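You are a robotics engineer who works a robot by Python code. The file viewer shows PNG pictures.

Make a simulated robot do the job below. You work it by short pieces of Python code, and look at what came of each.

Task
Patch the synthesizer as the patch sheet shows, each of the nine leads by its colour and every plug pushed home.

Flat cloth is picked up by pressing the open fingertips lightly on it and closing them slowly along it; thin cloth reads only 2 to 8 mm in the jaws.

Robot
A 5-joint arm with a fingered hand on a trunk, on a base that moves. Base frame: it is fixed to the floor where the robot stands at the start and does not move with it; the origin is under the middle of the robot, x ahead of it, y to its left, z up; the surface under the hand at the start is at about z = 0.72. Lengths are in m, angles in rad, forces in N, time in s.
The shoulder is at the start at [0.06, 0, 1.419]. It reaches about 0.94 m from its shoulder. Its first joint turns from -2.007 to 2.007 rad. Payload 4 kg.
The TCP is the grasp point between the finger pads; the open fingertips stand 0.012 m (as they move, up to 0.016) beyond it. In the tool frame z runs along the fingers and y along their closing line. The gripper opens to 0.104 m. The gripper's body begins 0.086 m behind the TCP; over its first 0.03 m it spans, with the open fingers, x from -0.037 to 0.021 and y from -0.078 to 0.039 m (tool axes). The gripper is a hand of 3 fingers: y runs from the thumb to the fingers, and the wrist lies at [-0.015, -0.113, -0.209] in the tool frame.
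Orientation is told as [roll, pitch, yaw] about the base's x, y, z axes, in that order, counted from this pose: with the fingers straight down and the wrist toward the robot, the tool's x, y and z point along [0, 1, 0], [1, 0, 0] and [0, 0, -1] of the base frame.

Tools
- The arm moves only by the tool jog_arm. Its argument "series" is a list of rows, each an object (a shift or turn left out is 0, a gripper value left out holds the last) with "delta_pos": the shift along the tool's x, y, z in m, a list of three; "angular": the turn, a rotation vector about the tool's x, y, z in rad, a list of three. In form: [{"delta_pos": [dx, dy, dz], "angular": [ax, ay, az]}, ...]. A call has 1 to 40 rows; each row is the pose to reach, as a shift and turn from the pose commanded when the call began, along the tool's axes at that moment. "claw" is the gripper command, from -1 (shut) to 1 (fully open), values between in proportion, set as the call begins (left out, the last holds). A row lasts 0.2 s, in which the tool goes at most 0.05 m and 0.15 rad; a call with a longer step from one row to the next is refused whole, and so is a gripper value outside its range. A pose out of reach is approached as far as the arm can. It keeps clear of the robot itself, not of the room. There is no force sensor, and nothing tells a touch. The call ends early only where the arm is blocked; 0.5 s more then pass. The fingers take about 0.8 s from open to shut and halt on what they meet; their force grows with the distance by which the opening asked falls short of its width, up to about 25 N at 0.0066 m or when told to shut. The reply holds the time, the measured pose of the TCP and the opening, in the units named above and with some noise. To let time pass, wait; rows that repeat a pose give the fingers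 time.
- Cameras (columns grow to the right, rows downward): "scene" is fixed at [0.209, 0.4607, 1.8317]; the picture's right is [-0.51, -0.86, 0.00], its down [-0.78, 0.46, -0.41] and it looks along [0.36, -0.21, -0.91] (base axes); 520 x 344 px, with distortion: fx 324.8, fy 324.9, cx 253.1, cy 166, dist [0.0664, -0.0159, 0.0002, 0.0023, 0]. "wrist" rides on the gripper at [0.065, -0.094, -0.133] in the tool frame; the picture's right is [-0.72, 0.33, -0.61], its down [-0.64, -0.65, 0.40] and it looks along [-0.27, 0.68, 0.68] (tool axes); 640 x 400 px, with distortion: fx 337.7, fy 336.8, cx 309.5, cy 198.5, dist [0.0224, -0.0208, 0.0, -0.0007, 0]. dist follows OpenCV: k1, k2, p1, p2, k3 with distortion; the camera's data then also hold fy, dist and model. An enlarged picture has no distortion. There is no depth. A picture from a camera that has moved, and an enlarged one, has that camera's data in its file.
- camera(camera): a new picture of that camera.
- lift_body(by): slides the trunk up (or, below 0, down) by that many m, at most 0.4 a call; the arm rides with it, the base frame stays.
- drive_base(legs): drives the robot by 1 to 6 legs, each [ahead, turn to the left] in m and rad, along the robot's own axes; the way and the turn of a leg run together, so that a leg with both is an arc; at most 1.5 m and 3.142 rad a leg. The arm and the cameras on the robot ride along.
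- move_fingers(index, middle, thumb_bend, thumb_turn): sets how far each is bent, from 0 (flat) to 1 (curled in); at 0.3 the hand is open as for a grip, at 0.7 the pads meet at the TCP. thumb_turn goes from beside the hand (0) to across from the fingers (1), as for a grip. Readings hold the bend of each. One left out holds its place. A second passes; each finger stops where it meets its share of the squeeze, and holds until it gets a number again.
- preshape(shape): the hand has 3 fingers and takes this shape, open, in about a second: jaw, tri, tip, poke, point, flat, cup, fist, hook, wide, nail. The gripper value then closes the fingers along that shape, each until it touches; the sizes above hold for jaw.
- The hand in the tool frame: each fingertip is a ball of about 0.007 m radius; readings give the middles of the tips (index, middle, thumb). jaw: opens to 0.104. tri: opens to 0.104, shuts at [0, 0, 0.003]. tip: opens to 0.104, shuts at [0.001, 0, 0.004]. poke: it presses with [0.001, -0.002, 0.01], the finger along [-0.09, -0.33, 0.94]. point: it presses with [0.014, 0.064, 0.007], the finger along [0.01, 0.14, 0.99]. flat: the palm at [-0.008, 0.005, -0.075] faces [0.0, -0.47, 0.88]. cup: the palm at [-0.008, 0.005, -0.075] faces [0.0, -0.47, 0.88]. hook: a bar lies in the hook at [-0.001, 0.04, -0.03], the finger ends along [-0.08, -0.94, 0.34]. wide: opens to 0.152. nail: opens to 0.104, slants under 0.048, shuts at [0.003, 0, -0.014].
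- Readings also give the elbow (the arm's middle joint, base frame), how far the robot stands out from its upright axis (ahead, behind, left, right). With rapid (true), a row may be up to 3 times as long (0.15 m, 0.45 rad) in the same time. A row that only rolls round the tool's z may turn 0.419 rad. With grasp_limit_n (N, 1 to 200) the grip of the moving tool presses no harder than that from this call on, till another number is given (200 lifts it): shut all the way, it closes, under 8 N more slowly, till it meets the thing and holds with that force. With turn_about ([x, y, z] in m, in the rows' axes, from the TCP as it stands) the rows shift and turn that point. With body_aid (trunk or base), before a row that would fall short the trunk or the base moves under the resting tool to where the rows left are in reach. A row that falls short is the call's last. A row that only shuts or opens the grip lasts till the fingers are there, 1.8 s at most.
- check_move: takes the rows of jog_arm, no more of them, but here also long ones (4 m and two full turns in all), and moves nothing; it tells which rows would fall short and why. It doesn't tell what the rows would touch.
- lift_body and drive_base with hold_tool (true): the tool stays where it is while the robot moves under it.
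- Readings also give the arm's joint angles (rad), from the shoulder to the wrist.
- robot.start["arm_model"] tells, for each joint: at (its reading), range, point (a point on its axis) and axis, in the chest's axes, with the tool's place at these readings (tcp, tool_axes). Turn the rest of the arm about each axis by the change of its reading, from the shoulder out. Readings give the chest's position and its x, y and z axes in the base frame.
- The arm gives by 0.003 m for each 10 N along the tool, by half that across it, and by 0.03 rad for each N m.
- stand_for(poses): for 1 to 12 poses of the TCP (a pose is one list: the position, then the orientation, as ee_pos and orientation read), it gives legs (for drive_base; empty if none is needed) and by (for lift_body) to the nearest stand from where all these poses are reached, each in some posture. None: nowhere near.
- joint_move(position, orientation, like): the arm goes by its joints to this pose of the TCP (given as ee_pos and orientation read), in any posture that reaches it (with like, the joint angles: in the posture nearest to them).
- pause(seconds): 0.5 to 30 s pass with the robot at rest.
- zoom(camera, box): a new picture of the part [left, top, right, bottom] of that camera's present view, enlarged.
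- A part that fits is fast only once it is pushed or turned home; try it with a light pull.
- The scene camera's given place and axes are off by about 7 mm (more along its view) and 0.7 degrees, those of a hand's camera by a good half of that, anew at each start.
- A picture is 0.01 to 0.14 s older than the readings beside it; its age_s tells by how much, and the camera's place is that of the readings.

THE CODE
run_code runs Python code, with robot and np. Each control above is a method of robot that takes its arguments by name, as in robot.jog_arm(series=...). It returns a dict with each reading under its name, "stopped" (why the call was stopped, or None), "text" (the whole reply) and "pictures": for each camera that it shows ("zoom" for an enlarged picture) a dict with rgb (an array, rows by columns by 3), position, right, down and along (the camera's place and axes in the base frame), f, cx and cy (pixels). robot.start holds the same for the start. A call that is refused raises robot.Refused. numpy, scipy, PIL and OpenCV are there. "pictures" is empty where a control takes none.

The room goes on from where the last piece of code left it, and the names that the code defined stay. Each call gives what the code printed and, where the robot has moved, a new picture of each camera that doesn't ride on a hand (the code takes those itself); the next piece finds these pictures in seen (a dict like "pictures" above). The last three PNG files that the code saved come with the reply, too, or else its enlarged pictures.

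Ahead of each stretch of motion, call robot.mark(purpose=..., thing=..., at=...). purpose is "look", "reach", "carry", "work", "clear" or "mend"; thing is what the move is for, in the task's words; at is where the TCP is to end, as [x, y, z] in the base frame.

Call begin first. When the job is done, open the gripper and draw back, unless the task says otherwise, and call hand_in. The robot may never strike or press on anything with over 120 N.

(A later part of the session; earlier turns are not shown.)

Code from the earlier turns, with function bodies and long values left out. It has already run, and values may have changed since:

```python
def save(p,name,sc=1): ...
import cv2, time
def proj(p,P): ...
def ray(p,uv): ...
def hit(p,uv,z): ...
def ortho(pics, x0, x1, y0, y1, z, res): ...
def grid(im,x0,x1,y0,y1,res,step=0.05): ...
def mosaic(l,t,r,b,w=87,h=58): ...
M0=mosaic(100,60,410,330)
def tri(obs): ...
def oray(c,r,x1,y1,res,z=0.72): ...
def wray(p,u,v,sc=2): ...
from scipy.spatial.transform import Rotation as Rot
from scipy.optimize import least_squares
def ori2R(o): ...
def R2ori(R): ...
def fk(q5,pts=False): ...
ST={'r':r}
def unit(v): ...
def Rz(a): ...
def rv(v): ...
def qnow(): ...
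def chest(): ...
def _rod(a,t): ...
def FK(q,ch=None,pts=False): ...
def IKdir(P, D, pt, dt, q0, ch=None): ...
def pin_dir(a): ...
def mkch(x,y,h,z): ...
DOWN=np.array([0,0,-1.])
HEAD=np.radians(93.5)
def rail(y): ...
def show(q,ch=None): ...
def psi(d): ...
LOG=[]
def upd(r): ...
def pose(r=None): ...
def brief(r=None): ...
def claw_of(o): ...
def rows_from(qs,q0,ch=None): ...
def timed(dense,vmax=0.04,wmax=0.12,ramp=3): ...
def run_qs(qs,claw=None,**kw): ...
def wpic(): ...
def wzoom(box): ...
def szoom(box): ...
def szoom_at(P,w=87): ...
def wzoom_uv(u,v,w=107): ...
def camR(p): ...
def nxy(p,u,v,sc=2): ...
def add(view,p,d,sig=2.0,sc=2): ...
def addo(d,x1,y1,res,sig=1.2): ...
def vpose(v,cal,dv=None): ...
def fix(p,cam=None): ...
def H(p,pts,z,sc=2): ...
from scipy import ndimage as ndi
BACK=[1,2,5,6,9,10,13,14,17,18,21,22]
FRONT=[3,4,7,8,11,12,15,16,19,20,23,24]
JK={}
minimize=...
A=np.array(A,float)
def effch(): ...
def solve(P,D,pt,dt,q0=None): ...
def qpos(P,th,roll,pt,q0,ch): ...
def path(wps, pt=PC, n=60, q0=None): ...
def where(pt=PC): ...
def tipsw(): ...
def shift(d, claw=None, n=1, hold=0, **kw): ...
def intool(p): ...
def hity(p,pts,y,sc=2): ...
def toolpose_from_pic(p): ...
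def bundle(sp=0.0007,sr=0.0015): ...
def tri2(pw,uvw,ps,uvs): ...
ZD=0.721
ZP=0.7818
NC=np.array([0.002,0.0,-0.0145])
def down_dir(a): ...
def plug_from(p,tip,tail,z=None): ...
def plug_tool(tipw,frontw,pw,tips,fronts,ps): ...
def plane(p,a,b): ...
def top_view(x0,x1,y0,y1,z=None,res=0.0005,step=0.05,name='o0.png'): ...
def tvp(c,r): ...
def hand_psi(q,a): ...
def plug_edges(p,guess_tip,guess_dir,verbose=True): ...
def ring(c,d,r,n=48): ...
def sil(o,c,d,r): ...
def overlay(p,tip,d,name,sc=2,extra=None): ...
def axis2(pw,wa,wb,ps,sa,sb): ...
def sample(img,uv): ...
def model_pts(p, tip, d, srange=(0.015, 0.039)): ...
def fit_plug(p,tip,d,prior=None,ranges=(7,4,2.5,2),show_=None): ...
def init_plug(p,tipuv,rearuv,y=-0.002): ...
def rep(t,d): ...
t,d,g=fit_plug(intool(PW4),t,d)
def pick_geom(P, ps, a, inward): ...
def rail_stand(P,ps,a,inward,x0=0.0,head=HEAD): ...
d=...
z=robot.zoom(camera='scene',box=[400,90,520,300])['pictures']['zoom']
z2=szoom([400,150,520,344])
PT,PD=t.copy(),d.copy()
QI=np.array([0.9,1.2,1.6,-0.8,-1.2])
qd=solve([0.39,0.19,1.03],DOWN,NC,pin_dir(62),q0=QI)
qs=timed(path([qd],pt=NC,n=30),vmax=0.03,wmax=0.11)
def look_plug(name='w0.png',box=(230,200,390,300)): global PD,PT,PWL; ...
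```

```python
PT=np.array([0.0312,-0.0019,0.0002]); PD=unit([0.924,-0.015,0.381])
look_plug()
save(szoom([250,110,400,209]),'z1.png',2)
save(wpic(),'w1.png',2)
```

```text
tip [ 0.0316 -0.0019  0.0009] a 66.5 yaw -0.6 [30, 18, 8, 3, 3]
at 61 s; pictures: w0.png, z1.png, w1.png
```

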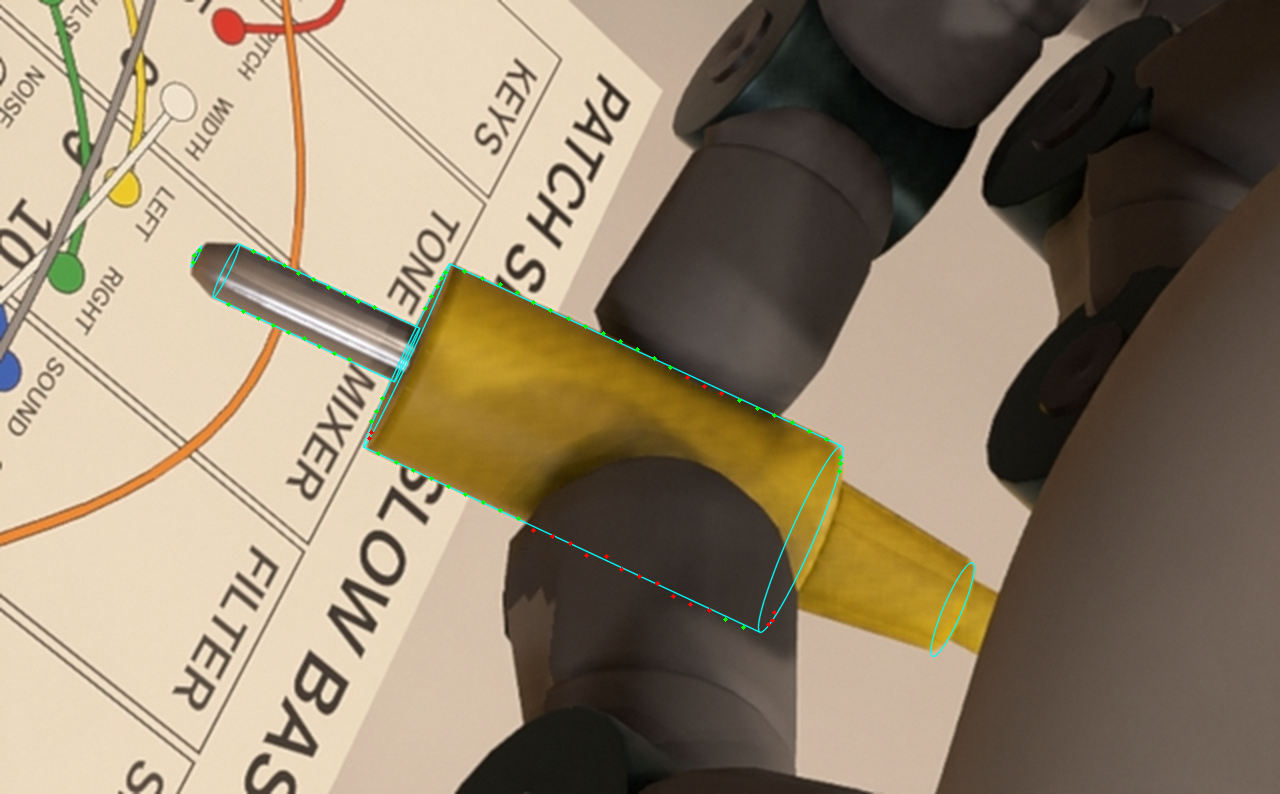

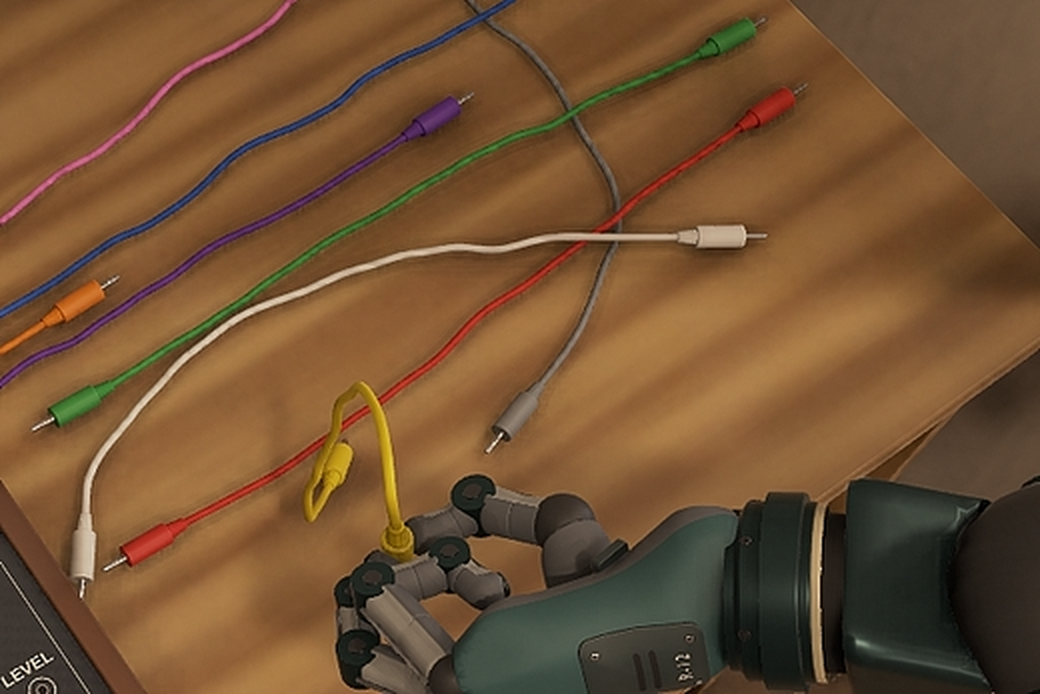

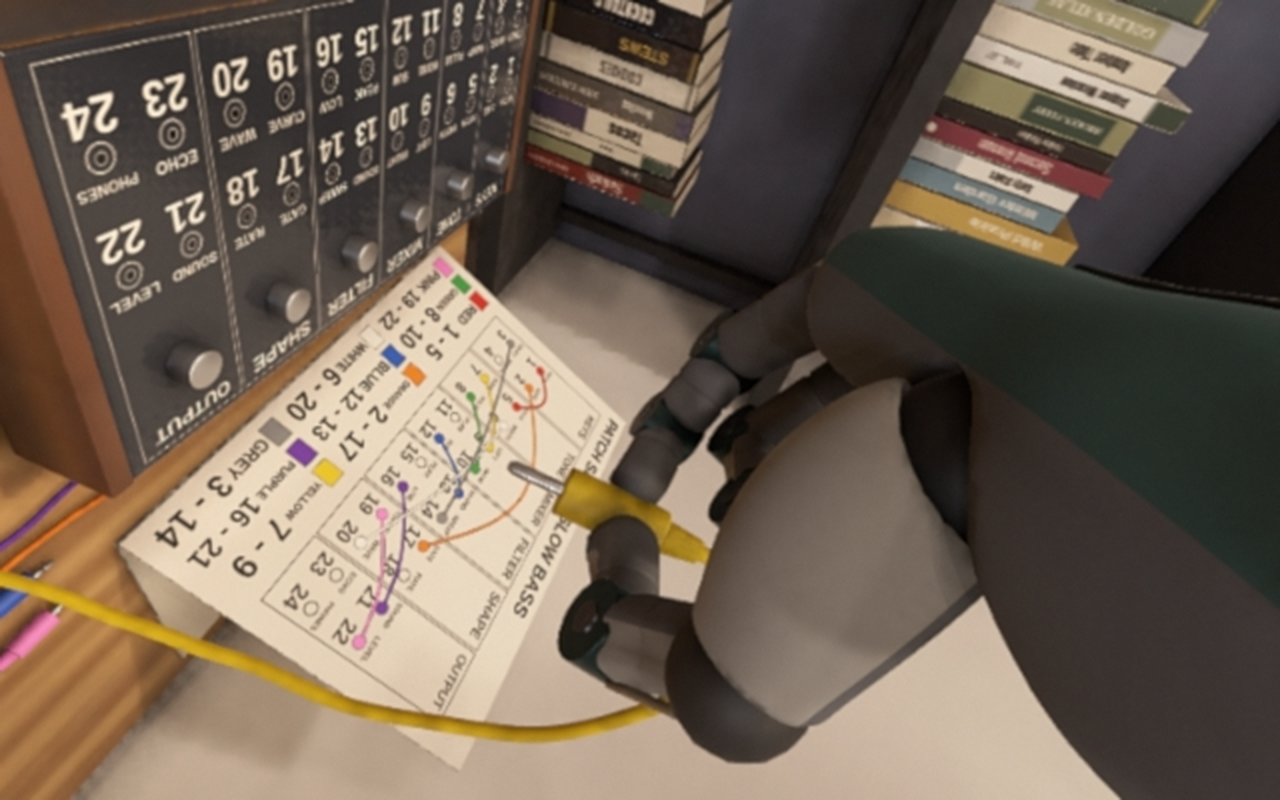

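```python
qd=solve([0.365,0.20,1.06],DOWN,NC,pin_dir(64),q0=QI); print(show(qd))
run_qs(timed(path([qd],pt=NC,n=10),vmax=0.03))
upd(robot.drive_base(legs=[[0.27,0]])); brief()
look_plug()
save(szoom([130,150,330,282]),'z1.png',2)
save(wpic(),'w1.png',2)
```

```text
q [ 0.717  0.43   2.321 -0.821 -1.284] tcp [0.379 0.202 1.055] x [-0.431 -0.088 -0.898] y [-0.2   0.98 -0.  ] z [ 0.88  0.18 -0.44] elbow [ 0.119 -0.079  1.474] wrist [0.225 0.054 1.16 ] cam [0.253 0.08  1.055]
t 61.7 stopped None pos [0.3782, 0.2029, 1.0545] ori [-1.116, 0.001, 1.772] open 0.0049 q [ 0.716  0.436  2.318 -0.826 -1.285] tips [0.0052, 0.0073, -0.0127] [0.0034, -0.0136, -0.0153] base [0.011, -0.2762, 1.61] cz 1.1812
t 64.2 stopped None pos [0.3648, 0.4646, 1.0536] ori [-1.114, 0.002, 1.778] open 0.0043 q [ 0.716  0.436  2.318 -0.824 -1.285] tips [0.0052, 0.0073, -0.0127] [0.0039, -0.0127, -0.0149] base [0.0025, -0.0159, 1.624] cz 1.1811
tip [0.0293 0.0007 0.005 ] a 56.4 yaw 2.7 [14, 4, 7, 2, 0]
at 65 s; pictures: scene, w0.png, z1.png, w1.png
```

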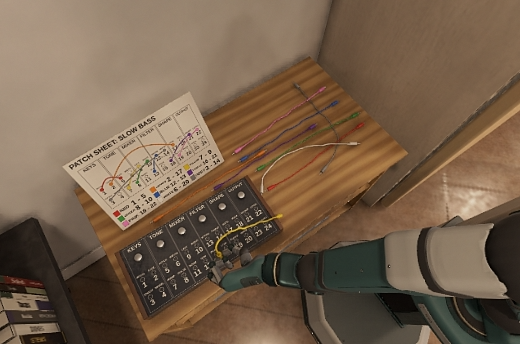

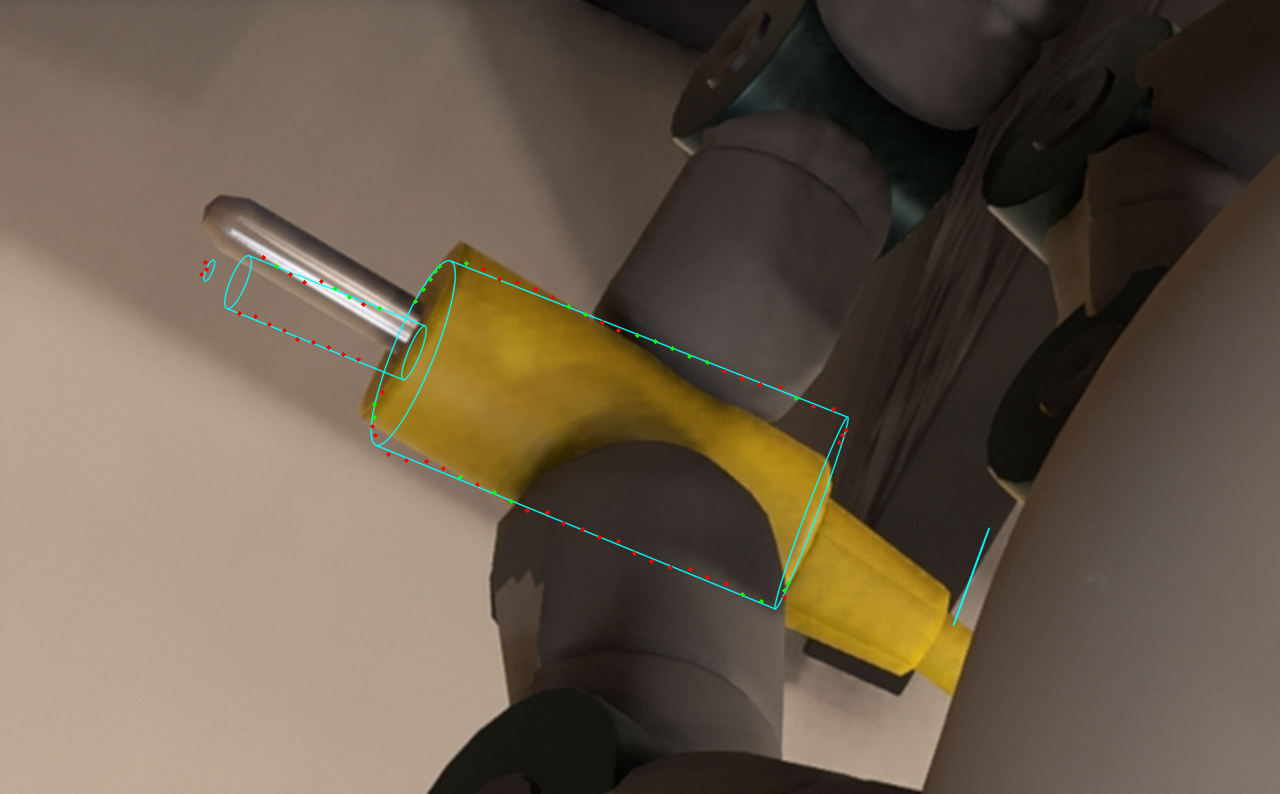

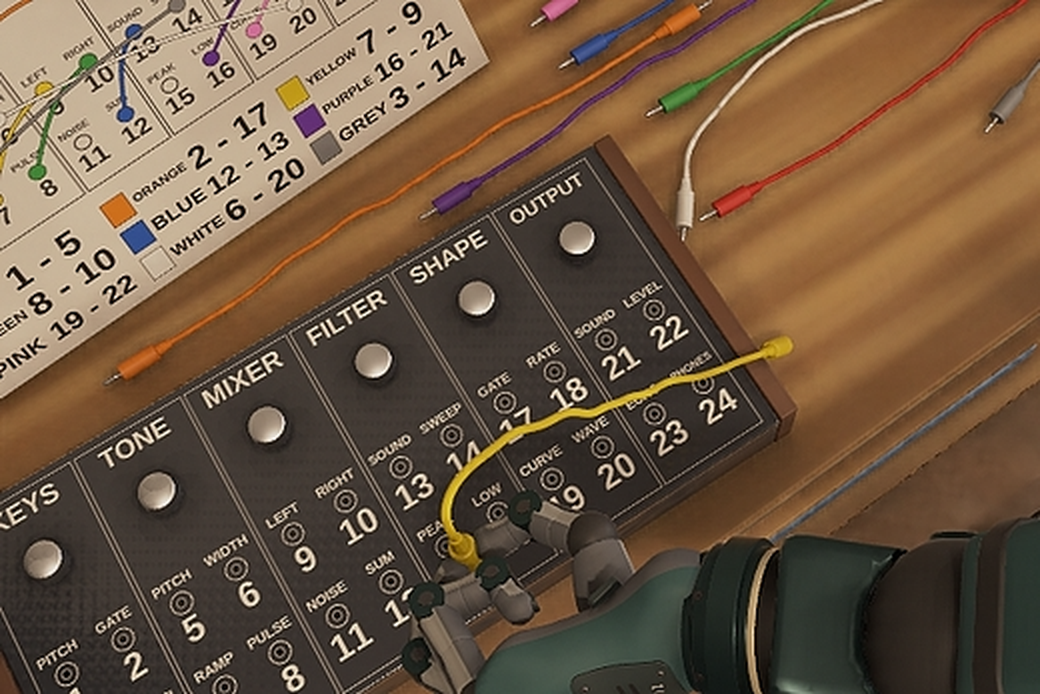

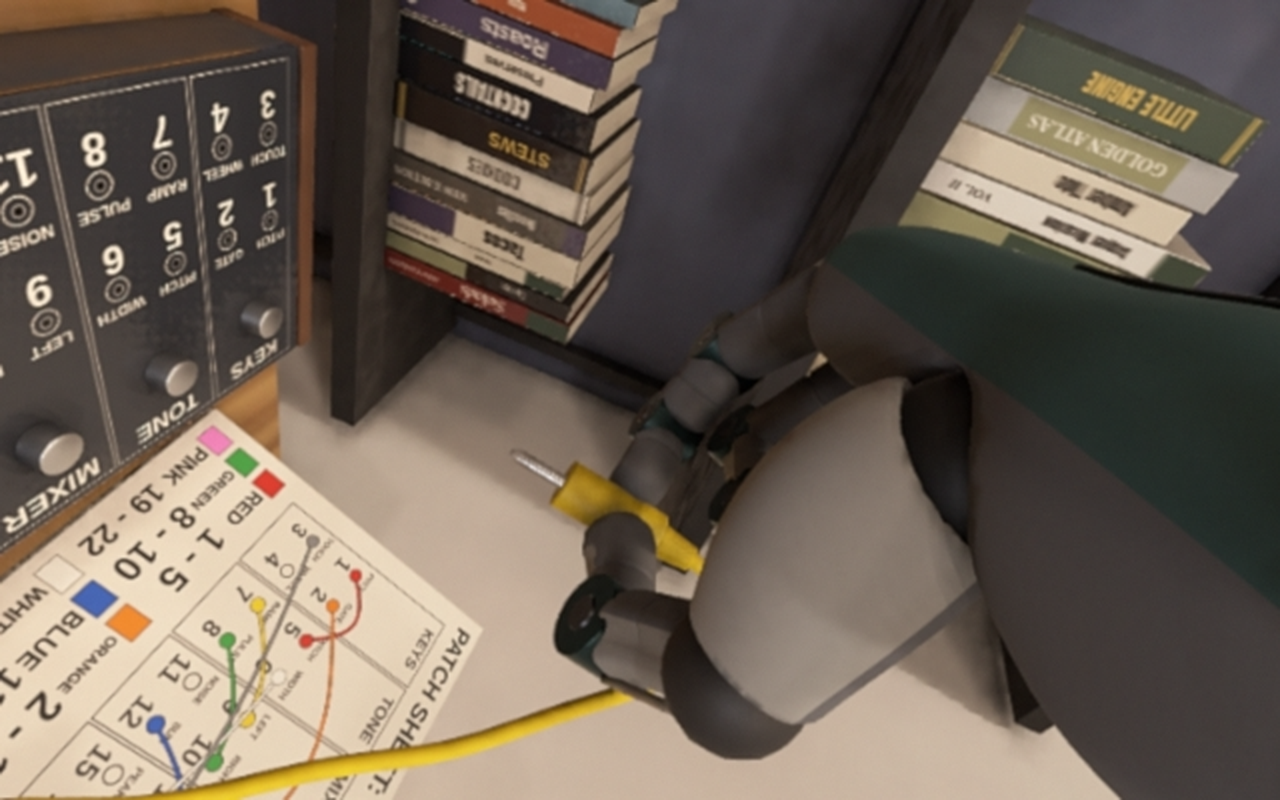

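```python
Zx=szoom_at([0.42,0.25,0.78]); save(Zx,'z1.png',2)
def fit_plug_ms(p,t0,d0,show_=None,y0=None):
    # coarse search over turns about the pinch, then the edge fit
    img=np.log(ndi.gaussian_filter(p['rgb'].astype(float),(1.2,1.2,0))+12)
    c=t0-0.030*d0; view=unit(c-p['position']); side=unit(np.cross(view,d0)); best=[]
    for ang in np.radians(np.arange(-20,20.1,1.0)):
        d1=rv(view*ang)@d0
        uv,nn,kind=model_pts(p,c+0.030*d1,d1); m=kind<=1
        n0=unit(proj(p,c+0.001*np.cross(view,d1))[0]-proj(p,c)[0]); sc_=np.linalg.norm(proj(p,c+0.001*np.cross(view,d1))[0]-proj(p,c)[0])
        for off in np.arange(-4,4.01,0.25):
            S=uv[m]+n0*sc_*off; g=np.linalg.norm(sample(img,S+nn[m]*2)-sample(img,S-nn[m]*2),axis=-1)
            best.append((np.minimum(g,0.6).sum(),ang,off))
    _,ang,off=max(best); d1=rv(view*ang)@d0; c1=c+0.001*off*np.cross(view,d1); res=[]
    for sl in np.arange(-0.006,0.0061,0.0005):
        uv,nn,kind=model_pts(p,c1+(0.030+sl)*d1,d1); m=kind>=2
        g=np.linalg.norm(sample(img,uv[m]+nn[m]*3)-sample(img,uv[m]-nn[m]*3),axis=-1); res.append((np.minimum(g,0.6).sum(),sl))
    t1=c1+(0.030+max(res)[1])*d1
    return fit_plug(p,t1,d1,ranges=(6,4,3,2),show_=show_)
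def look_plug(name='w0.png',box=(230,200,390,300),new=True):
    global PT,PD,PWL
    if new: PWL=wzoom(box)
    PT,PD,g=fit_plug_ms(intool(PWL),PT,PD,show_=name); print(rep(PT,PD),g)
PT=np.array([0.0312,-0.0019,0.0002]); PD=unit([0.924,-0.015,0.381])
look_plug()
```

```text
tip [0.0326 0.0015 0.0008] a 71.2 yaw 3.2 [27, 18, 7, 1, 3]
at 65 s; pictures: z1.png, w0.png
```

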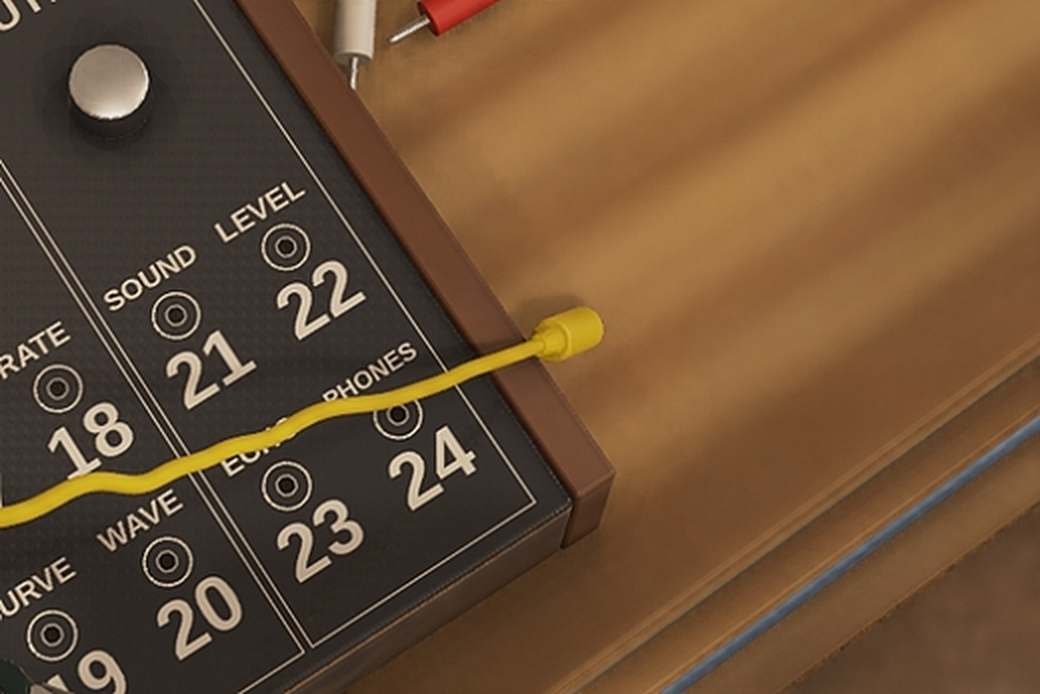

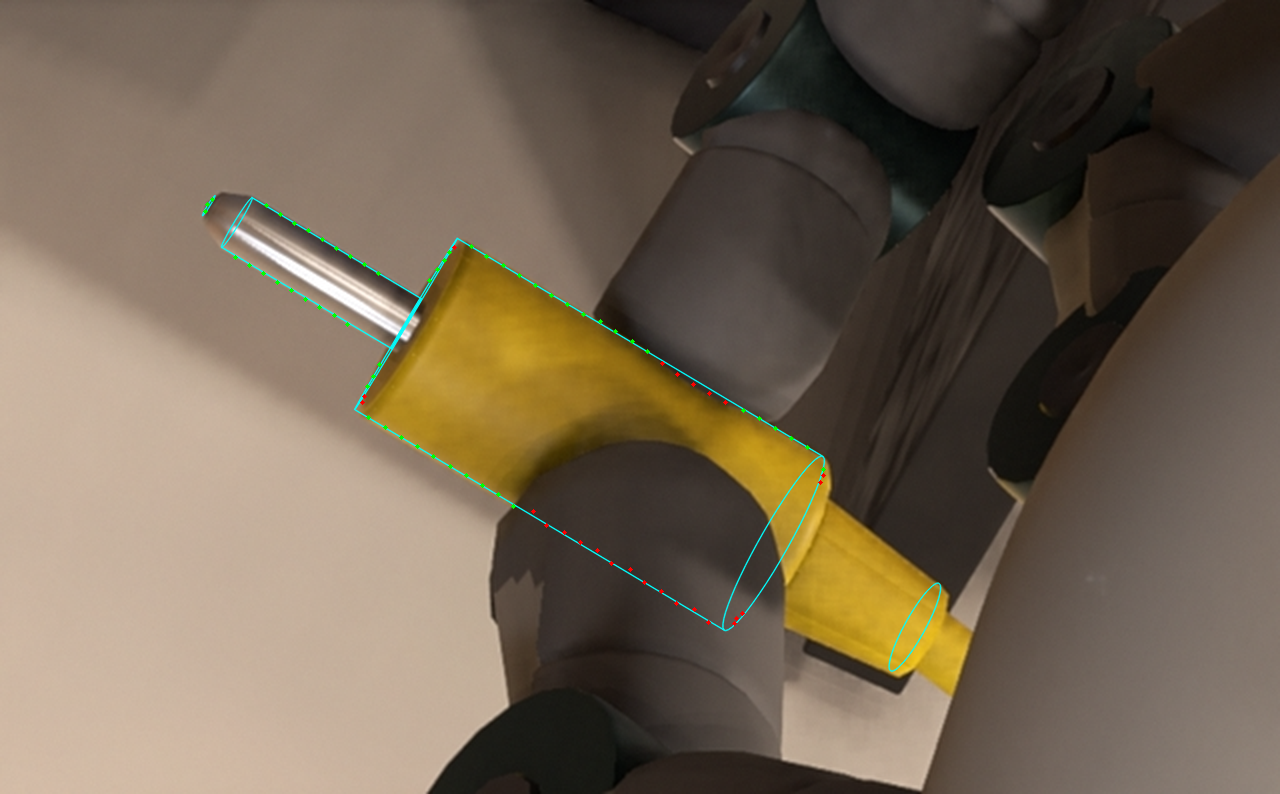

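```python
def qins(P,a=None,pt=NC): return solve(P,DOWN,pt,pin_dir(a),q0=QI)
qs=timed(path([qins([0.372,0.505,1.075],66),qins([0.395,0.59,1.035],68)],pt=NC,n=20),vmax=0.018)
run_qs(qs)
look_plug()
save(szoom([130,150,330,282]),'z1.png',2)
save(wpic(),'w1.png',2)
```

```text
t 67.5 stopped None pos [0.4083, 0.594, 1.0322] ori [-1.189, -0.008, 1.858] open 0.0043 q [ 0.648  0.731  1.873 -0.737 -1.328] tips [0.0052, 0.0073, -0.0127] [0.0039, -0.0127, -0.0149] base [0.0025, -0.016, 1.624] cz 1.1811
tip [ 0.0341 -0.0026 -0.0049] a 78.7 yaw -1.8 [25, 15, 6, 3, 3]
at 68 s; pictures: scene, w0.png, z1.png, w1.png
```

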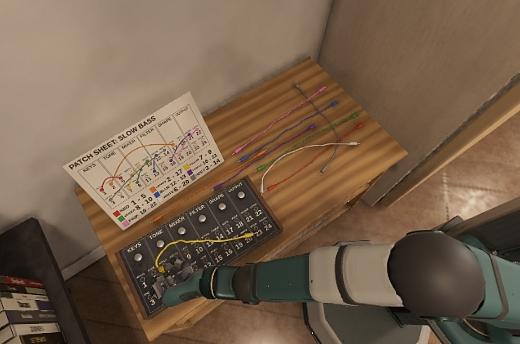

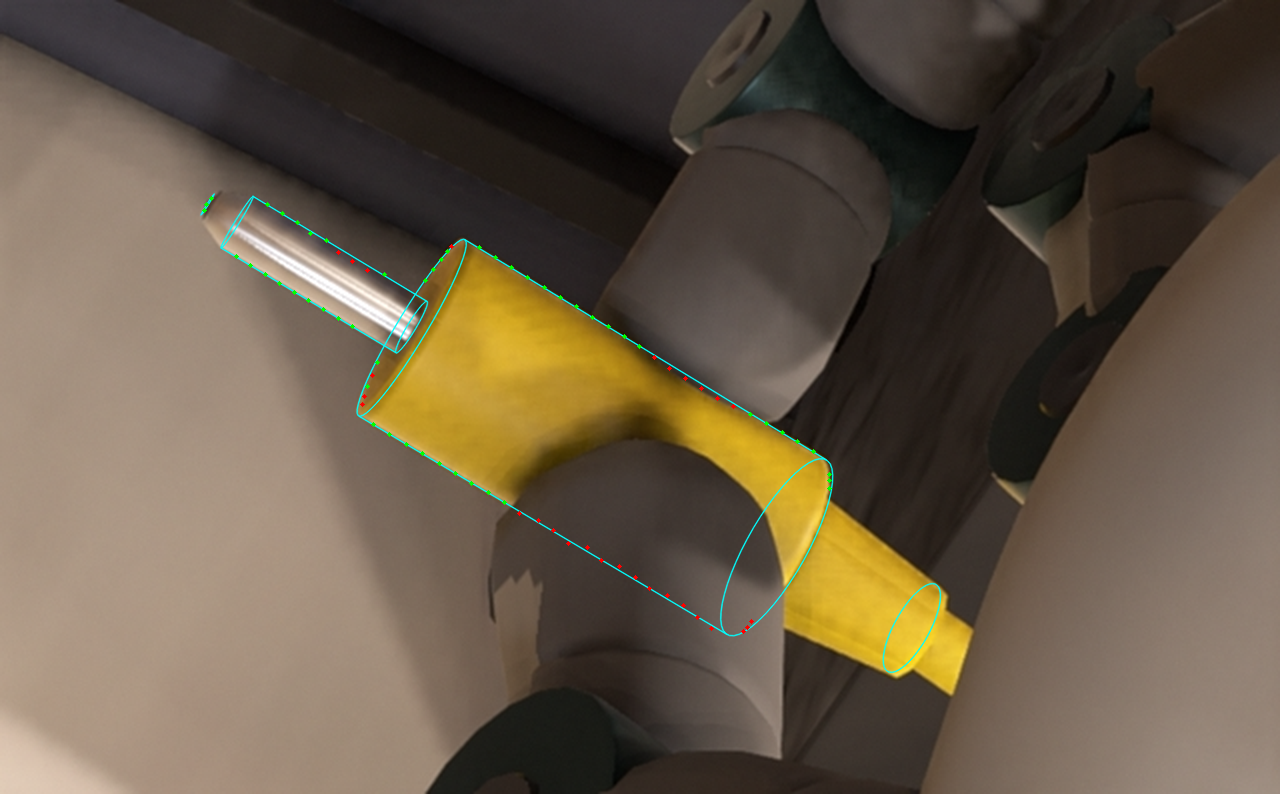

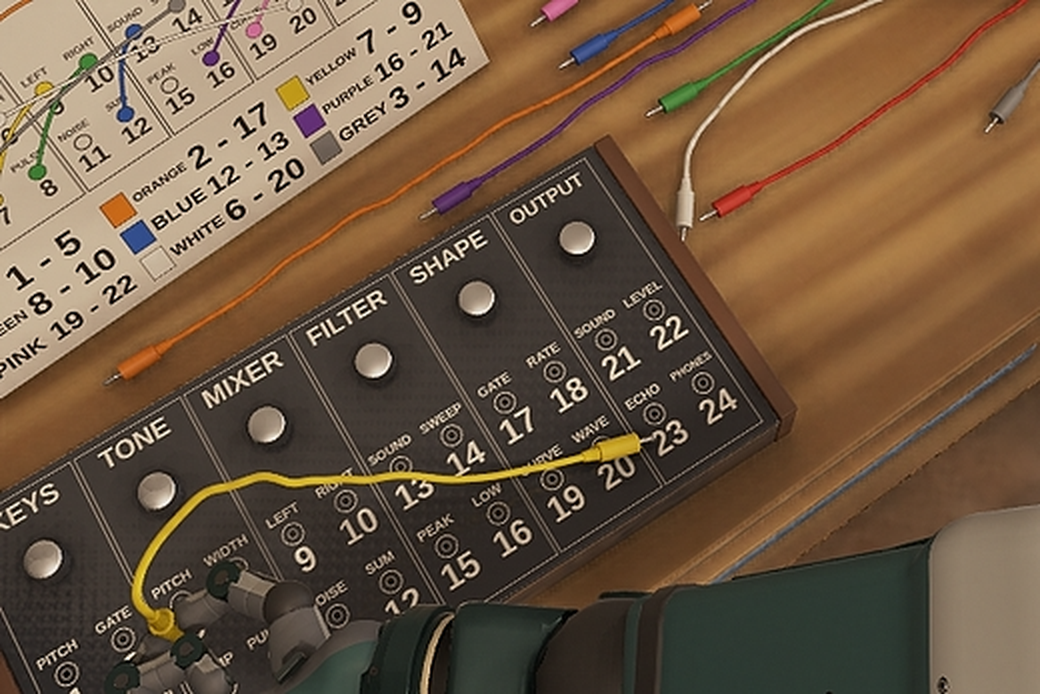

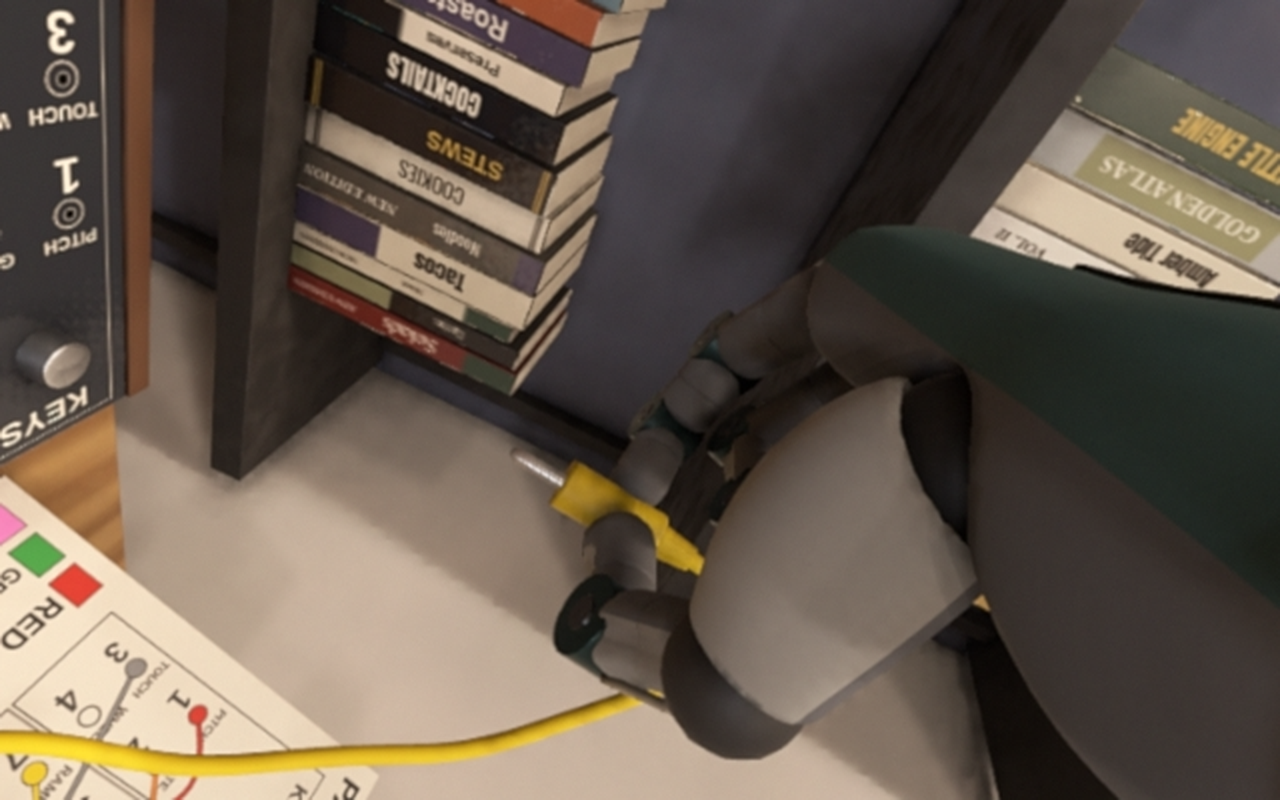

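```python
M0f=[fix(p,'S') for p in M0]
def measure_jacks(z):
    J={}
    for n in JK:
        x,y=JK[n][:2]; res=0.0001
        g=ortho(M0f,x-0.01,x+0.01,y-0.01,y+0.01,z,res).astype(float).mean(2); th=np.linspace(0,2*np.pi,72,endpoint=False); gs=ndi.gaussian_filter(g,3)
        p=minimize(lambda p:-ndi.map_coordinates(gs,[p[0]+p[2]*np.sin(th),p[1]+p[2]*np.cos(th)],order=1).mean(),[100,100,63],method='Nelder-Mead',options=dict(initial_simplex=[[100,100,63],[106,100,63],[100,106,63],[100,100,65]])).x
        J[n]=np.array([x+0.01-p[0]*res,y+0.01-p[1]*res])
    b=np.array([J[n] for n in BACK+FRONT]); G=np.linalg.lstsq(A,b,rcond=None)[0]
    print(np.linalg.norm(G[1:],axis=1),np.abs(A@G-b).max(),np.degrees(np.arccos(unit(G[1])@unit(G[3])))); return G
G_=measure_jacks(ZP)
print(G_)
```

```text
[0.07422817 0.03609127 0.05624277] 0.00013660172673674031 90.01011426154413
[[ 0.46769627  0.69466505]
 [ 0.00214921 -0.07419705]
 [ 0.00106013 -0.0360757 ]
 [-0.05621948 -0.00161854]]
at 68 s; pictures: none, as the robot has not moved
```

```python
PSC=1.003; PCEN=np.array([0.445,0.49])
for k,n in enumerate(BACK+FRONT): JK[n]=np.r_[PCEN+((A@G_)[k]-PCEN)/PSC,ZP]
RX0,RX1,RY0,RY1,RRES=0.378,0.596,0.268,0.715,0.00025
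_s=lambda v,c:c+(v-c)*PSC
REF=ortho(M0f,_s(RX0,PCEN[0]),_s(RX1,PCEN[0]),_s(RY0,PCEN[1]),_s(RY1,PCEN[1]),ZP,RRES*PSC).astype(np.float32).mean(2)
REFM=np.ones_like(REF)
for i in range(6):
    kx,ky=0.5375+0.00215*i,0.679-0.0741*i
    cv2.circle(REFM,(int((RY1-ky)/RRES),int((RX1-kx)/RRES)),int(0.024/RRES),0,-1)
def render_panel(p,ss=3):
    h,w=p['rgb'].shape[:2]; R=np.stack([p['right'],p['down'],p['along']],0)
    K=np.array([[p['f']*ss,0,(p['cx']+.5)*ss-.5],[0,p['f']*ss,(p['cy']+.5)*ss-.5],[0,0,1]])
    Mx=np.stack([[0,-RRES,0],[-RRES,0,0],np.array([RX1,RY1,ZP])-p['position']],1)
    Hm=K@R@Mx
    im=cv2.warpPerspective(REF,Hm,(w*ss,h*ss),flags=cv2.INTER_LINEAR); m=cv2.warpPerspective(REFM,Hm,(w*ss,h*ss),flags=cv2.INTER_NEAREST)
    uu,vv=np.meshgrid(np.arange(w),np.arange(h)); dz=(uu-p['cx'])/p['f']*p['right'][2]+(vv-p['cy'])/p['f']*p['down'][2]+p['along'][2]
    return cv2.resize(im,(w,h),interpolation=cv2.INTER_AREA),cv2.resize(m,(w,h),interpolation=cv2.INTER_AREA)*(dz<0)
def with_pose(p,pos,R):
    q=intool(p); o=dict(q); o.update(position=pos+R@q['position'],right=R@q['right'],down=R@q['down'],along=R@q['along']); return o
def bp(g): return ndi.gaussian_filter(g,0.9)-ndi.gaussian_filter(g,6)
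def panel_pose(ps,verbose=True,name=None):
    pos0,Rr=toolpose_from_pic(ps[0]); pos,R=pos0.copy(),Rr.copy(); imgs=[bp(p['rgb'].astype(np.float32).mean(2)) for p in ps]; hw=15
    for S in (20,5,3):
        P3=[];UV=[];IX=[];WM=[]
        for ip,(p,g) in enumerate(zip(ps,imgs)):
            c=with_pose(p,pos,R); im,m=render_panel(c); t=bp(im); h,w=g.shape; me=ndi.minimum_filter(m,2*hw+3)
            gy,gx=np.gradient(t)
            for v in range(hw+S,h-hw-S,16):
                for u in range(hw+S,w-hw-S,16):
                    if me[v,u]<0.99: continue
                    T=t[v-hw:v+hw+1,u-hw:u+hw+1]
                    if T.std()<6: continue
                    a_=gx[v-hw:v+hw+1,u-hw:u+hw+1].ravel();b_=gy[v-hw:v+hw+1,u-hw:u+hw+1].ravel(); Hs=np.array([[a_@a_,a_@b_],[a_@b_,b_@b_]]); ev,V=np.linalg.eigh(Hs)
                    if ev[0]<0.06*ev[1]: continue
                    cc=cv2.matchTemplate(g[v-hw-S:v+hw+S+1,u-hw-S:u+hw+S+1],T,cv2.TM_CCOEFF_NORMED); j,i=np.unravel_index(cc.argmax(),cc.shape)
                    if cc[j,i]<0.75 or min(i,j)==0 or max(i,j)==2*S: continue
                    gr=np.array([cc[j,i+1]-cc[j,i-1],cc[j+1,i]-cc[j-1,i]])/2; xy=(cc[j+1,i+1]+cc[j-1,i-1]-cc[j+1,i-1]-cc[j-1,i+1])/4
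                    Hh=np.array([[cc[j,i+1]+cc[j,i-1]-2*cc[j,i],xy],[xy,cc[j+1,i]+cc[j-1,i]-2*cc[j,i]]]); dd=-np.linalg.solve(Hh,gr)
                    if np.abs(dd).max()>1.2: continue
                    P3.append(hit(c,[[u,v]],ZP)[0]); UV.append([u+i-S+dd[0],v+j-S+dd[1]]); IX.append(ip); WM.append(np.diag(np.sqrt(ev/ev[1]))@V.T)
        P3,UV,IX,WM=map(np.array,(P3,UV,IX,WM))
        if len(P3)<8: raise RuntimeError('panel not seen')
        def f(x):
            pp=pos0+x[:3];RR=rv(x[3:])@Rr; r=np.zeros_like(UV)
            for ip,p in enumerate(ps):
                k=IX==ip
                if k.any(): r[k]=proj(with_pose(p,pp,RR),P3[k])-UV[k]
            return np.r_[np.einsum('nij,nj->ni',WM,r).ravel()/0.4,x[:3]/0.004,x[3:]/0.006]
        x0=np.r_[pos-pos0,Rot.from_matrix(R@Rr.T).as_rotvec()]
        s=least_squares(f,x0,x_scale=1e-3,loss='soft_l1',f_scale=1.0); s=least_squares(f,s.x,x_scale=1e-3,loss='cauchy',f_scale=1.5)
        pos=pos0+s.x[:3];R=rv(s.x[3:])@Rr
    e=np.linalg.norm(s.fun[:-6].reshape(-1,2),axis=1)*0.4; sd=np.sqrt(np.diag(np.linalg.inv(s.jac.T@s.jac)))
    if verbose: print('panel: n',len(e),'in',(e<1).sum(),'med %.2f'%np.median(e),'dx',np.round(s.x*1e3,1),'sd',np.round(sd*1e3,2))
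    ST['vis']=(pos,R,len(LOG)); return pos,R
_pose=pose
def pose(r=None):
    if r is None and ST.get('vis') and ST['vis'][2]==len(LOG): return ST['vis'][0],ST['vis'][1]
    r=r or ST['r']; return np.array(r['ee_pos']),ori2R(r['orientation'])
def score_plug(p,t,d):
    img=p.setdefault('_lg',None)
    if img is None: img=p['_lg']=np.log(ndi.gaussian_filter(p['rgb'].astype(float),(0.7,0.7,0))+12)
    uv,nn,kind=model_pts(p,t,d); g=np.linalg.norm(sample(img,uv+nn*0.9)-sample(img,uv-nn*0.9),axis=-1)
    return (np.minimum(g,0.5)*np.array([1,1,1.5,2,2,2])[kind]).sum()
_mp=model_pts
def model_pts(p,tip,d):
    uv,nn,kind=_mp(p,tip,d); o=p['position']; ex=[];en=[]
    ax=proj(p,[tip,tip-0.04*d]); t=unit(ax[0]-ax[1])
    c=tip-0.050*d; w=o-c; wn=unit(w-(w@d)*d); s=np.cross(d,wn); face=w@d<0
    for ang in np.radians([-62,62]):
        ex.append(proj(p,c+0.0029*(np.cos(ang)*wn*(-1 if face else 1)+np.sin(ang)*s))[0]); en.append(-t)
    return np.r_[uv,ex],np.r_[nn,en],np.r_[kind,5,5]
def look_plug(name='w0.png',box=(230,200,390,300),new=True,coarse=True):
    global PT,PD,PWL
    if new: PWL=wzoom(box)
    p=intool(PWL); ft=np.array(ST['r']['fingertips']); mid=(ft[0]+ft[2])/2
    def prior(t,d):
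        v=mid-t; v=v-(v@d)*d; return [v[1]/0.0008*2]
    t,d=PT,PD
    if coarse: t,d,g=fit_plug_ms(p,t,d)
    c=t-0.025*d; side=unit(np.cross(c-p['position'],d)); out=[]
    for ang in np.radians([-10,-5,0,5,10]):
        d1=rv(side*ang)@d; t1,d1,g=fit_plug(p,c+0.025*d1,d1,prior=prior,ranges=(5,3,2)); out.append((score_plug(p,t1,d1),t1,d1))
    out.sort(key=lambda o:-o[0])
    PT,PD,g=fit_plug(p,out[0][1],out[0][2],prior=prior,ranges=(2,),show_=name); print(rep(PT,PD),g,'alts',[(round(o[0],1),round(np.degrees(np.arctan2(o[2][0],o[2][2])),1)) for o in out])
look_plug(new=False,coarse=False)
robot.mark(purpose='carry',thing='yellow lead, first plug to jack 7',at=[float(v) for v in JK[7]+[0,0,0.04]])
q1_=solve(JK[7]+[0,0,0.06],DOWN,PT,pin_dir(61),QI); q2_=solve(JK[7]+[0,0,0.014],DOWN,PT,pin_dir(60),QI); print(show(q2_))
run_qs(timed(path([q1_,q2_],pt=PT,n=25),vmax=0.025))
look_plug()
PP=[wzoom([0,0,320,200]),wzoom([0,170,320,370])]
panel_pose(PP); print('tip - jack',np.round((where(PT)-JK[7])*1e3,2),'axis',np.round(pose()[1]@PD,3))
save(szoom([110,180,310,312]),'z1.png',2)
save(wpic(),'w1.png',2)
```

```text
tip [ 0.0341 -0.0024 -0.0046] a 78.0 yaw -1.3 [26, 16, 8, 3, 3] alts [(np.float64(31.1), np.float64(78.2)), (np.float64(31.1), np.float64(78.1)), (np.float64(31.0), np.float64(78.1)), (np.float64(30.8), np.float64(76.1)), (np.float64(29.8), np.float64(69.0))]
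q [ 0.655  1.273  1.423 -0.716 -1.237] tcp [0.436 0.626 0.823] x [-0.484 -0.123 -0.867] y [-0.246  0.969 -0.   ] z [ 0.84   0.213 -0.499] elbow [0.189 0.32  1.245] wrist [0.295 0.473 0.941] cam [0.315 0.499 0.833]
t 70.5 stopped None pos [0.4359, 0.6225, 0.8212] ori [-1.048, 0.008, 1.819] open 0.0048 q [ 0.658  1.274  1.428 -0.714 -1.244] tips [0.0037, 0.0082, -0.0137] [0.0032, -0.0127, -0.015] base [0.0025, -0.0159, 1.624] cz 1.1811
tip [0.0317 0.0014 0.0007] a 70.6 yaw 5.3 [26, 18, 10, 3, 2] alts [(np.float64(28.1), np.float64(70.7)), (np.float64(28.0), np.float64(70.7)), (np.float64(28.0), np.float64(70.5)), (np.float64(27.8), np.float64(63.2)), (np.float64(27.3), np.float64(74.1))]
panel: n 271 in 271 med 0.14 dx [ 3.2  2.9  3.4 -1.4 -0.6 -1.7] sd [0.04 0.03 0.02 0.25 0.26 0.3 ]
tip - jack [ 8.86  3.4  13.19] axis [-0.198  0.036 -0.979]
at 70 s; pictures: scene, w0.png, z1.png, w1.png
```

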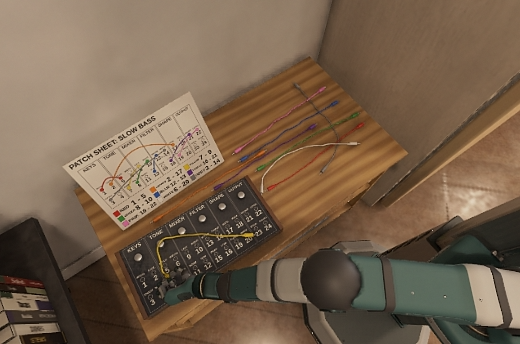

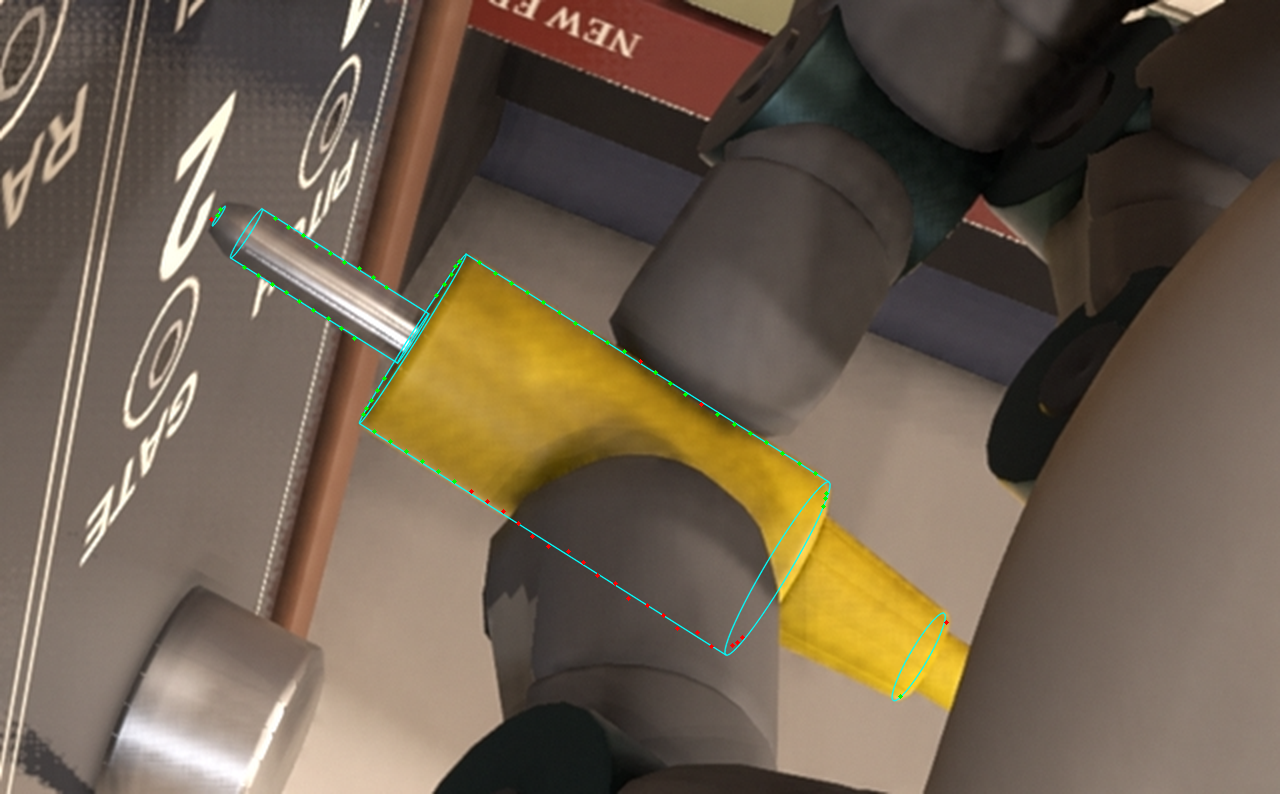

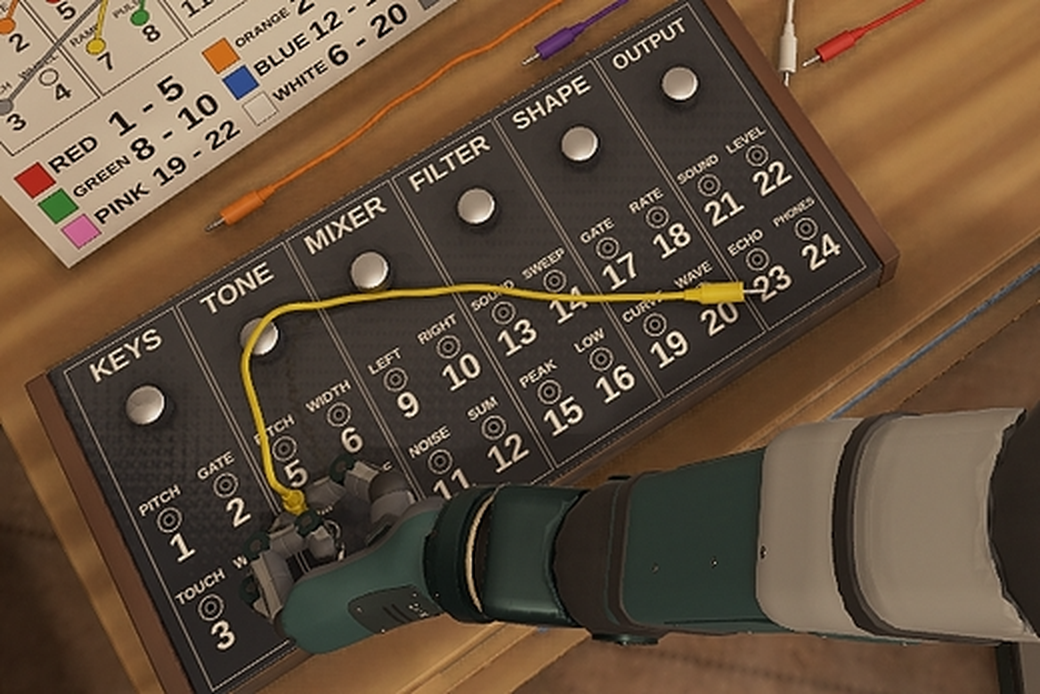

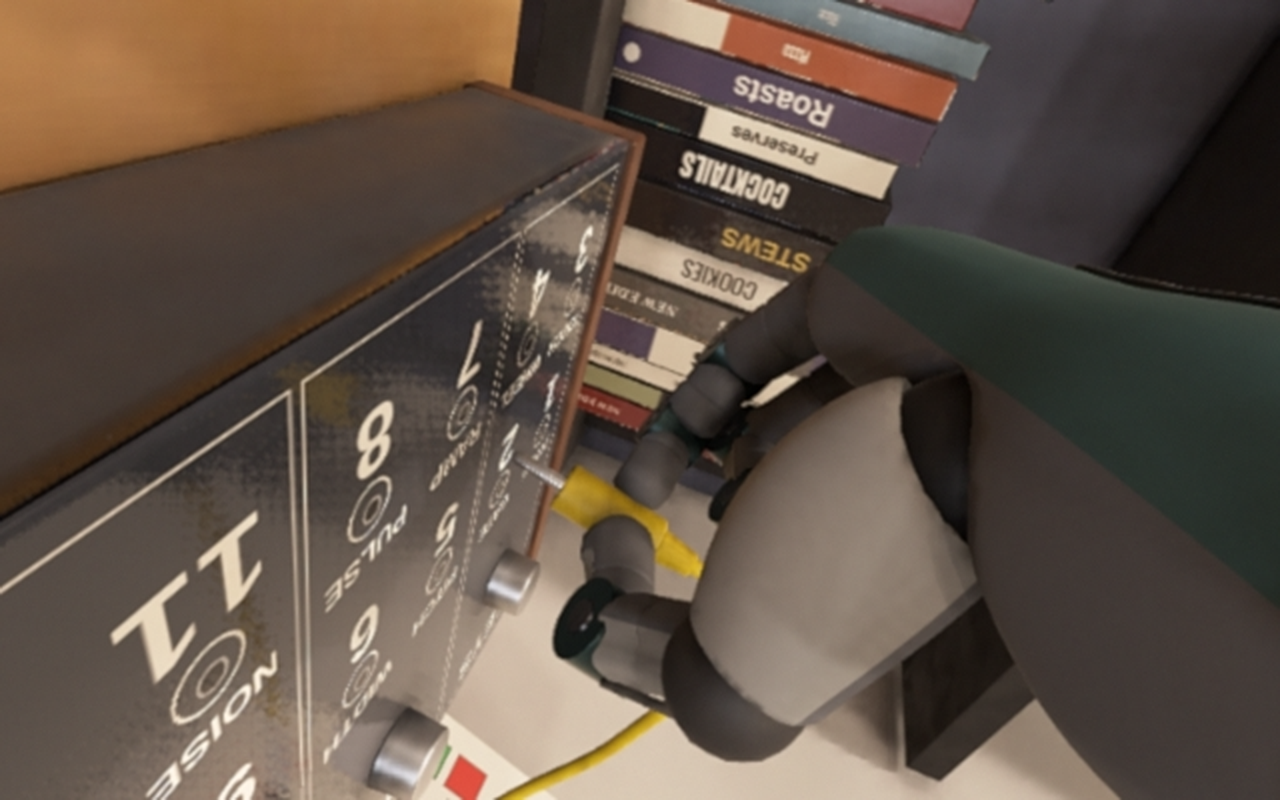

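```python
def tip_to(P,n=None,dirt=None,dirw=DOWN,hold=0,vmax=0.008,**kw):
    # move the pin's tip to P; keep pitch and roll unless a tool direction is to be laid along dirw
    q0=qnow(); ch=effch(); P0=where(PT); P=np.array(P,float)
    if dirt is None: th,ro=q0[1:4].sum(),q0[4]
    else: q=solve(P,dirw,PT,dirt); th,ro=q[1:4].sum(),q[4]
    n=n or max(1,int(np.ceil(np.linalg.norm(P-P0)/vmax)),int(np.ceil(np.hypot(th-q0[1:4].sum(),ro-q0[4])/0.07))); qs=[]
    for i in range(n):
        s=(i+1)/n; q,e=qpos(P0+(P-P0)*s,q0[1:4].sum()*(1-s)+th*s,q0[4]*(1-s)+ro*s,PT,q0,ch); assert e<1e-3; qs.append(q)
    return run_qs(np.array(qs+[qs[-1]]*hold),**kw)
def measure(j,name='w0.png',coarse=True):
    look_plug(name=None,coarse=coarse); global PP
    PP=[wzoom([0,0,320,200]),wzoom([0,170,320,370])]
    pos,R=panel_pose(PP); e=where(PT)-JK[j]; ax=R@PD
    print('tip - jack',np.round(e*1e3,2),'axis',np.round(ax,3),'tilt %.1f'%np.degrees(np.arccos(-ax[2])))
    J=R.T@(JK[j]-pos); up=R.T@np.array([0,0,1.])
    overlay(intool(PWL),PT,PD,name,extra=[(ring(J,up,0.0063),(255,0,255)),(ring(J,up,0.0022),(255,0,255))]); return e
tip_to(JK[7]+[0,0,0.003])
e=measure(7)
```

```text
t 71.3 stopped None pos [0.4267, 0.6208, 0.8129] ori [-1.049, 0.009, 1.826] open 0.0047 q [ 0.649  1.286  1.44  -0.738 -1.244] tips [0.0042, 0.0086, -0.0138] [0.0032, -0.0127, -0.015] base [0.0025, -0.0159, 1.624] cz 1.1811
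tip [0.0316 0.0012 0.0006] a 71.5 yaw 4.4 [25, 15, 9, 3, 3] alts [(np.float64(28.0), np.float64(71.5)), (np.float64(27.9), np.float64(66.3)), (np.float64(27.5), np.float64(70.9)), (np.float64(27.2), np.float64(73.9)), (np.float64(27.1), np.float64(73.8))]
panel: n 174 in 174 med 0.09 dx [ 3.   3.8  0.4 -1.5  0.4 -1.1] sd [0.07 0.05 0.02 0.31 0.32 0.43]
tip - jack [0.01 0.95 4.54] axis [-0.21   0.015 -0.978] tilt 12.2
at 71 s; pictures: scene, w0.png
```

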